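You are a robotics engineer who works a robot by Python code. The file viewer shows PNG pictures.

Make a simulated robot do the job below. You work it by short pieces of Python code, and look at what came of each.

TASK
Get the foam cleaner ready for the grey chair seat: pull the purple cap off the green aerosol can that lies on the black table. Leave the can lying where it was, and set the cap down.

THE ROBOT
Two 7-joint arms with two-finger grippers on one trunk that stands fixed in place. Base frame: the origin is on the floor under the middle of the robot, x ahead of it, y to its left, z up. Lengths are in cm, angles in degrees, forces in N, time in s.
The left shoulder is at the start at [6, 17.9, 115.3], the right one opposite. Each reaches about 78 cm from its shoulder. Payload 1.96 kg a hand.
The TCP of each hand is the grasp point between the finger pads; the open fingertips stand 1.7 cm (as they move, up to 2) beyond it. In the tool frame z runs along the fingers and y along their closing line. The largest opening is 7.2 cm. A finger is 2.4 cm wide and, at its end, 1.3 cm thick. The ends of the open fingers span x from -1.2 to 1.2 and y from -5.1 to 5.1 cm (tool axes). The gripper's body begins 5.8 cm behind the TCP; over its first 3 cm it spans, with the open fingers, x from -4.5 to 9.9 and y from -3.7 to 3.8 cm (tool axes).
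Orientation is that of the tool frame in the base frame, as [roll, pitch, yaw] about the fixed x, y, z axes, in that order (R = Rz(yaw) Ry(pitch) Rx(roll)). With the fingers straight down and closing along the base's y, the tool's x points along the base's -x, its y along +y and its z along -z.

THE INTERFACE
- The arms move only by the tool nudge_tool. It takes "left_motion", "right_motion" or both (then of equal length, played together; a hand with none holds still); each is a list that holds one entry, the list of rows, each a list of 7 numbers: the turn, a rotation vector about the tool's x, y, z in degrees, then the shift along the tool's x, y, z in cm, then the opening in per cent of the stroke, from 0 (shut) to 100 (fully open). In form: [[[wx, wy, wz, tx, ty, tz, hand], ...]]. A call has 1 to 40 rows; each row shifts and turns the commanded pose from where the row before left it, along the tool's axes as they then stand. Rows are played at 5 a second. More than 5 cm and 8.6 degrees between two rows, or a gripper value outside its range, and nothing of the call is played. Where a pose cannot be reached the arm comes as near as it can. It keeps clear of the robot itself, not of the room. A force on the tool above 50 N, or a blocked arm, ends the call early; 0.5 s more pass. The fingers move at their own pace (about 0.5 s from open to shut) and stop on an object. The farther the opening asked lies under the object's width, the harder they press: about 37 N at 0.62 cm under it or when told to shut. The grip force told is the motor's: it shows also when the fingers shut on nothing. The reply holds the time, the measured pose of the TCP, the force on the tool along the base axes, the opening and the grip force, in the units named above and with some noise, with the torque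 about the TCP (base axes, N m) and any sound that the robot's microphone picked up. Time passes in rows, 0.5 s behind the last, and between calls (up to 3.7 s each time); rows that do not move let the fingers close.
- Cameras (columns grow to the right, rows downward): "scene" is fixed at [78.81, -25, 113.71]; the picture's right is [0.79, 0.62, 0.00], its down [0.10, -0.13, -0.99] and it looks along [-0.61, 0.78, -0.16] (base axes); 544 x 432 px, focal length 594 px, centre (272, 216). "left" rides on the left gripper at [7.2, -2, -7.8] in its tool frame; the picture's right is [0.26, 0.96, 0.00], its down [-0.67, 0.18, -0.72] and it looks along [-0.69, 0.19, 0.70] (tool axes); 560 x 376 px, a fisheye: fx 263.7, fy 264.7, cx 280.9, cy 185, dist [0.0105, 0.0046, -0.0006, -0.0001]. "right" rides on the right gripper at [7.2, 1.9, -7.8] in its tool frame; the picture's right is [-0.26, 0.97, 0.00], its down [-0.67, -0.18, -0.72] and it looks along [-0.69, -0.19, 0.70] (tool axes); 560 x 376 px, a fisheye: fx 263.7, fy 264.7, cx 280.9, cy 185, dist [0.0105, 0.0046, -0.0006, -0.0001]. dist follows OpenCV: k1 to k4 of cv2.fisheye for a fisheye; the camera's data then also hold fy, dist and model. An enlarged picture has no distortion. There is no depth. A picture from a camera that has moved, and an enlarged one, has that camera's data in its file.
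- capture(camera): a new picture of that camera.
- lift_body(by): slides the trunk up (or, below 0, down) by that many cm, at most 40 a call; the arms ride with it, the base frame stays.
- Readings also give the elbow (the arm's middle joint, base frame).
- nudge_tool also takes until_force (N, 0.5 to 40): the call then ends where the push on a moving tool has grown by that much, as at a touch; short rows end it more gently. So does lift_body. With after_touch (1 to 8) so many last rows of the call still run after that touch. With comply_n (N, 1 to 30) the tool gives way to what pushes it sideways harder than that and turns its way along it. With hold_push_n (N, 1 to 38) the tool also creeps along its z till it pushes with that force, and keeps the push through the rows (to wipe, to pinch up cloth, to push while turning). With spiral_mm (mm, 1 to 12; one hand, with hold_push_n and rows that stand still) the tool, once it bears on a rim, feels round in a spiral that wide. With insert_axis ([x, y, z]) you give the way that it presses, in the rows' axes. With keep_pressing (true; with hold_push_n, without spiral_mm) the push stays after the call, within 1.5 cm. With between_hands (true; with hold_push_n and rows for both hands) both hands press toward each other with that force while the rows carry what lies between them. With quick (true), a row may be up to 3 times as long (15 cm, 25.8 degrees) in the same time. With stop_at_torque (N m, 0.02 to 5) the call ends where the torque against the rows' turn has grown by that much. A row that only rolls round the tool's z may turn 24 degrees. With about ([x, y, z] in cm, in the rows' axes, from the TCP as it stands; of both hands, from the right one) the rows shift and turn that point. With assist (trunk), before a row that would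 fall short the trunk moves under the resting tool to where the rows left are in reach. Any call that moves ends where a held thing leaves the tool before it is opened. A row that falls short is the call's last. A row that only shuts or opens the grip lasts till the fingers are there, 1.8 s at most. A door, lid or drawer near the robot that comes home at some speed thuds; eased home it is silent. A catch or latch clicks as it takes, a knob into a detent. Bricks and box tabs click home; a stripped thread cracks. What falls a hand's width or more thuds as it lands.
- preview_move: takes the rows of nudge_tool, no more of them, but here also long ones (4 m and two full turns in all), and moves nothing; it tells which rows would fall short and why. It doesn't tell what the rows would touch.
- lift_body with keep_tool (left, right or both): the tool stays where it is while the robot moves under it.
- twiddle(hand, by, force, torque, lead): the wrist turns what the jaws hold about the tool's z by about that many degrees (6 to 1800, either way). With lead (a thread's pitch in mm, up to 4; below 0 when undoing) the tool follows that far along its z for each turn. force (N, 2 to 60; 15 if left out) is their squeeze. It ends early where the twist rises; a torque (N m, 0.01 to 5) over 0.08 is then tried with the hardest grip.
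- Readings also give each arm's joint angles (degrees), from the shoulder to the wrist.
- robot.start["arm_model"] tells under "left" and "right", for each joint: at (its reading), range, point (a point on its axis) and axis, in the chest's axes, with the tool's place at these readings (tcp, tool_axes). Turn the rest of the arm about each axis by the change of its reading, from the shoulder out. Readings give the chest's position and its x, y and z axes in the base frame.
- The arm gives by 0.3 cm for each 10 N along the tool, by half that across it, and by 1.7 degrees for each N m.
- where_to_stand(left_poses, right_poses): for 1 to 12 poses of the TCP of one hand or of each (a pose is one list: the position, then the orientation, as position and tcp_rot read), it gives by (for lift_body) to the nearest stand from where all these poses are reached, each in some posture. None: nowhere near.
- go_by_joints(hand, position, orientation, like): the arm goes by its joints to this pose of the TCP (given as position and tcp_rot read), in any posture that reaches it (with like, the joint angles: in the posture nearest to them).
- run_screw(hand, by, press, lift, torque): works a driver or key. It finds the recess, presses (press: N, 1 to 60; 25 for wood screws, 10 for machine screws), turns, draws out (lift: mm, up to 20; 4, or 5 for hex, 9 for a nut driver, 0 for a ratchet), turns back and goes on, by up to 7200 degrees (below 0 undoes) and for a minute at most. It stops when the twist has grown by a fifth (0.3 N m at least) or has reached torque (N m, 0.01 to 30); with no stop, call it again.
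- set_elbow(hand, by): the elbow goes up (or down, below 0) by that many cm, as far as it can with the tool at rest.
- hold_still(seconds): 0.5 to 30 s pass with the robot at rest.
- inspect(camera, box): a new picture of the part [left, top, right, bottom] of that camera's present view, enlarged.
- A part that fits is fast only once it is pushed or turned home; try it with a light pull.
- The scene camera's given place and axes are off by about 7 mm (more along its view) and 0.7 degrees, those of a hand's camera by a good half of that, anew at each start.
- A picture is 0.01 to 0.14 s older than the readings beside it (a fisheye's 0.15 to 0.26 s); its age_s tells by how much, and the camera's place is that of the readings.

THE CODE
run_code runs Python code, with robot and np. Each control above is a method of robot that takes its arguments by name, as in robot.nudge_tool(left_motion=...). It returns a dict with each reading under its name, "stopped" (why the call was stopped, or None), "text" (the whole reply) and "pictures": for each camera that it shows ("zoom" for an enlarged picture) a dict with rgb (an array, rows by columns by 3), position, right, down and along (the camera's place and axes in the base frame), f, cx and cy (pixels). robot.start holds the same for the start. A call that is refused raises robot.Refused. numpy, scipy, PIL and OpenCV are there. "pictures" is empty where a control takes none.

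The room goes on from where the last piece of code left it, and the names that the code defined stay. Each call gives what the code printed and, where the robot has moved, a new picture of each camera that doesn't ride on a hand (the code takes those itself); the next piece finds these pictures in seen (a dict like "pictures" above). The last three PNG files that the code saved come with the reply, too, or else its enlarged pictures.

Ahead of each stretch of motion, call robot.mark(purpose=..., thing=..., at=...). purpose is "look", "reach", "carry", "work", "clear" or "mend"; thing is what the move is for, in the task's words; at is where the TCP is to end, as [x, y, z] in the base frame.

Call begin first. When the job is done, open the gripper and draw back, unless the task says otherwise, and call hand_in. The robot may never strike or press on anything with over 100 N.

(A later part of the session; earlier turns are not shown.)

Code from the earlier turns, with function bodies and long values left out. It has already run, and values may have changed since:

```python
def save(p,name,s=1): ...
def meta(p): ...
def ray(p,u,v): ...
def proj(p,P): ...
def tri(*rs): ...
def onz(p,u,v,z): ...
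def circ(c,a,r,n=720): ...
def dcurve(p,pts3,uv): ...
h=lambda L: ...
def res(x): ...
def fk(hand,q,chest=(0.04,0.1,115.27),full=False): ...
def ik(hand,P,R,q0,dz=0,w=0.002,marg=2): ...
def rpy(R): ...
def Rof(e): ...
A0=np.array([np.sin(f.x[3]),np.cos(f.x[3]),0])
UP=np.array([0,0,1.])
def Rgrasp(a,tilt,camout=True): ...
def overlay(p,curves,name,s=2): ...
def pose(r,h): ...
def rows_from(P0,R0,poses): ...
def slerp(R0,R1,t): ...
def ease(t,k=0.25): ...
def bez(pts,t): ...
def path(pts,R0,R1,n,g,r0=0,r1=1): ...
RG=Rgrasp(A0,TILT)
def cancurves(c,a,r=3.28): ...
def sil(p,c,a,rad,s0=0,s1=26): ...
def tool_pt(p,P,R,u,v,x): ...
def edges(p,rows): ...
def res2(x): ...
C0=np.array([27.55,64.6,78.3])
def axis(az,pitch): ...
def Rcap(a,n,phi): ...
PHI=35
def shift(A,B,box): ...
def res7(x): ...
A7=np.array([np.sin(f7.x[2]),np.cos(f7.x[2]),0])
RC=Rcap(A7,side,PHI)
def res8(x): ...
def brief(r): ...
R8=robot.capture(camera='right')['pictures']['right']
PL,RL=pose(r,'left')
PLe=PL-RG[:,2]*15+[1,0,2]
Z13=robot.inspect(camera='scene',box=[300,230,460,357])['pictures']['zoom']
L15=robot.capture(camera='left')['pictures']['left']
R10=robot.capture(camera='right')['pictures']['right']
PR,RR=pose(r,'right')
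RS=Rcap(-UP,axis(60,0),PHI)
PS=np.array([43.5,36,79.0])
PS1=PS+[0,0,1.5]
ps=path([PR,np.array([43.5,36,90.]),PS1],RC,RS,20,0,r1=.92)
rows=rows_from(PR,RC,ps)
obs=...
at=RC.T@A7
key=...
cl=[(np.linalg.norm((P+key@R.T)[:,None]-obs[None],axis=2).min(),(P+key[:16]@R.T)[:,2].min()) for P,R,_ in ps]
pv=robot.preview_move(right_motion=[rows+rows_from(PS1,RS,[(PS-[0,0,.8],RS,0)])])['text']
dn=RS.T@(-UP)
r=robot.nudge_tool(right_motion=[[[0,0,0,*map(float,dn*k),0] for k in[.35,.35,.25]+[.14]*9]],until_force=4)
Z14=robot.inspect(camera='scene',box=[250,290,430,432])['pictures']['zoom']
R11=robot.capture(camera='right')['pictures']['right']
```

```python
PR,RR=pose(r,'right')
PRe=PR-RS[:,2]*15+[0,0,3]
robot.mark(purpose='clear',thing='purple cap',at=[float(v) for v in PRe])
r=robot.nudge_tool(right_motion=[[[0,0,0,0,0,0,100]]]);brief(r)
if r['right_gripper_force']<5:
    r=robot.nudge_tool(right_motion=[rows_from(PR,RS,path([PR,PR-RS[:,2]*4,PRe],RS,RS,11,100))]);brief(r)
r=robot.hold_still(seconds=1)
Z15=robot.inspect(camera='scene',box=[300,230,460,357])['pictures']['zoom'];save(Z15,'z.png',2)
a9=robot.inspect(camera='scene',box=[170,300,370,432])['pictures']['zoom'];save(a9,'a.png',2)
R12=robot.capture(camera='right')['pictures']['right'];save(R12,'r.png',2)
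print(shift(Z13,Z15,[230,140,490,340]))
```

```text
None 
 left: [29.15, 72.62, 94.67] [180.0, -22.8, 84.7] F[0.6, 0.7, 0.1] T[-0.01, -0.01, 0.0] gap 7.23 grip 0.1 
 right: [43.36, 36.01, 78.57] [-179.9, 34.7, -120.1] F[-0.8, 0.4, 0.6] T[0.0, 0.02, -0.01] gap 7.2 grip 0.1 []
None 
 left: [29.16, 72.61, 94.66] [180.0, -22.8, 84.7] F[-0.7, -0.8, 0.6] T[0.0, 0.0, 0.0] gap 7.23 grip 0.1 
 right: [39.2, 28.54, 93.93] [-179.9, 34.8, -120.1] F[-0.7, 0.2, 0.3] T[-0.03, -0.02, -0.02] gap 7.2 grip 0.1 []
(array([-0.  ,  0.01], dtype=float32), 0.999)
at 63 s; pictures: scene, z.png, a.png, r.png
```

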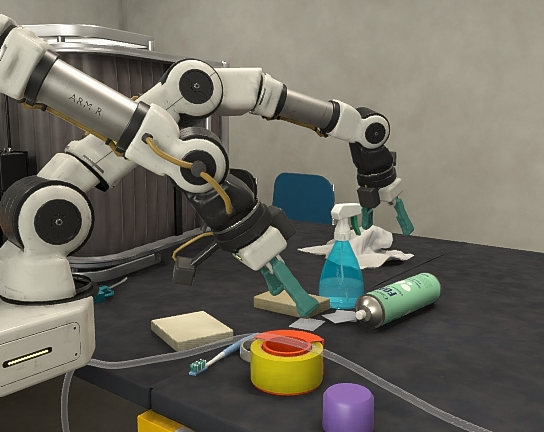

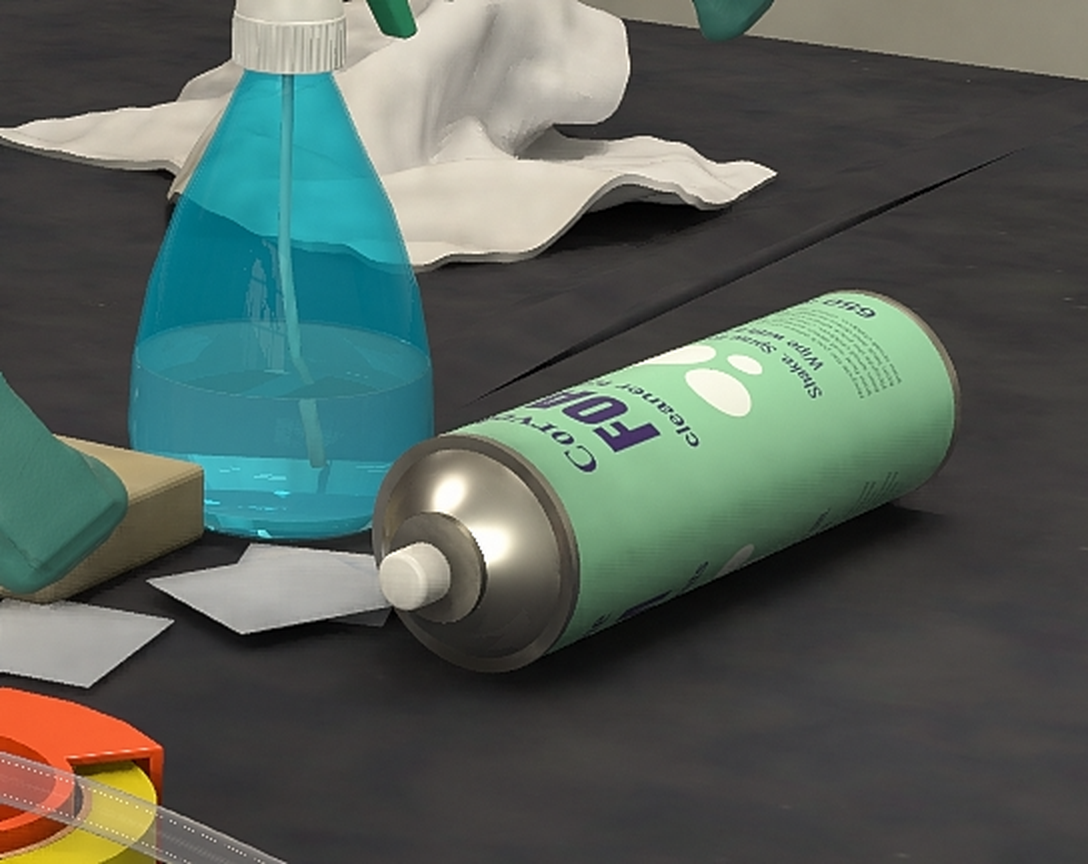

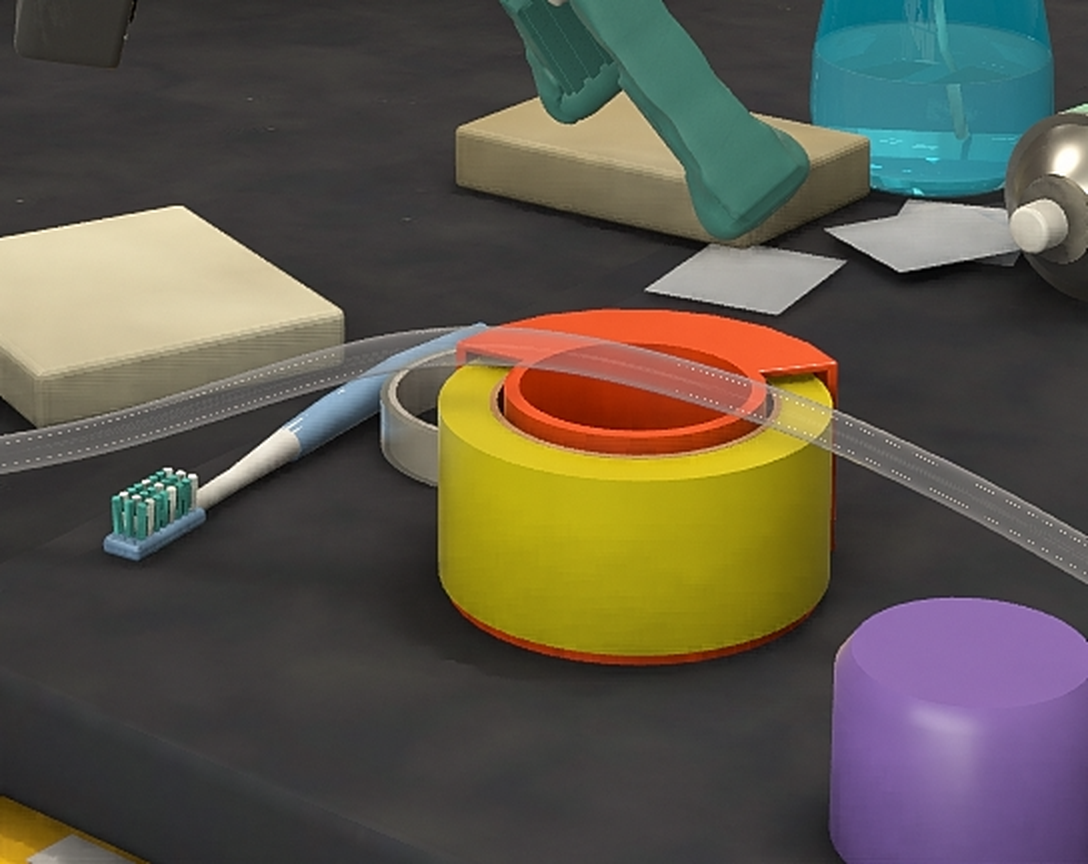

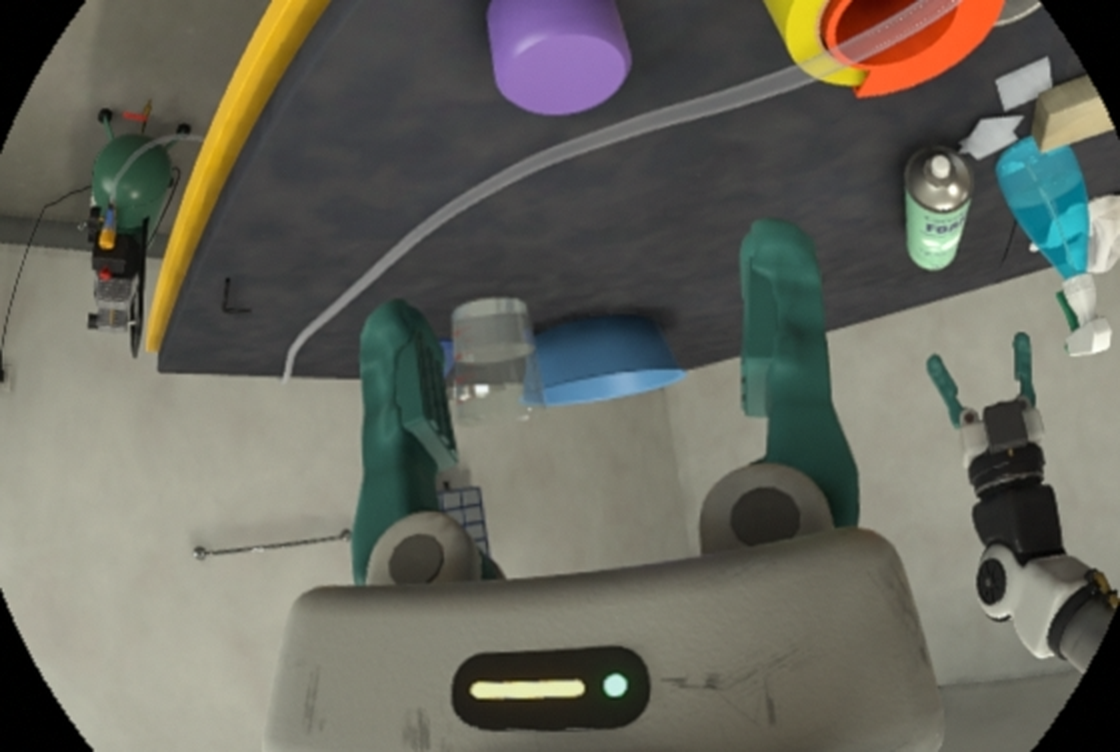

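Request:
hand_in()

```text
Handed in.
```

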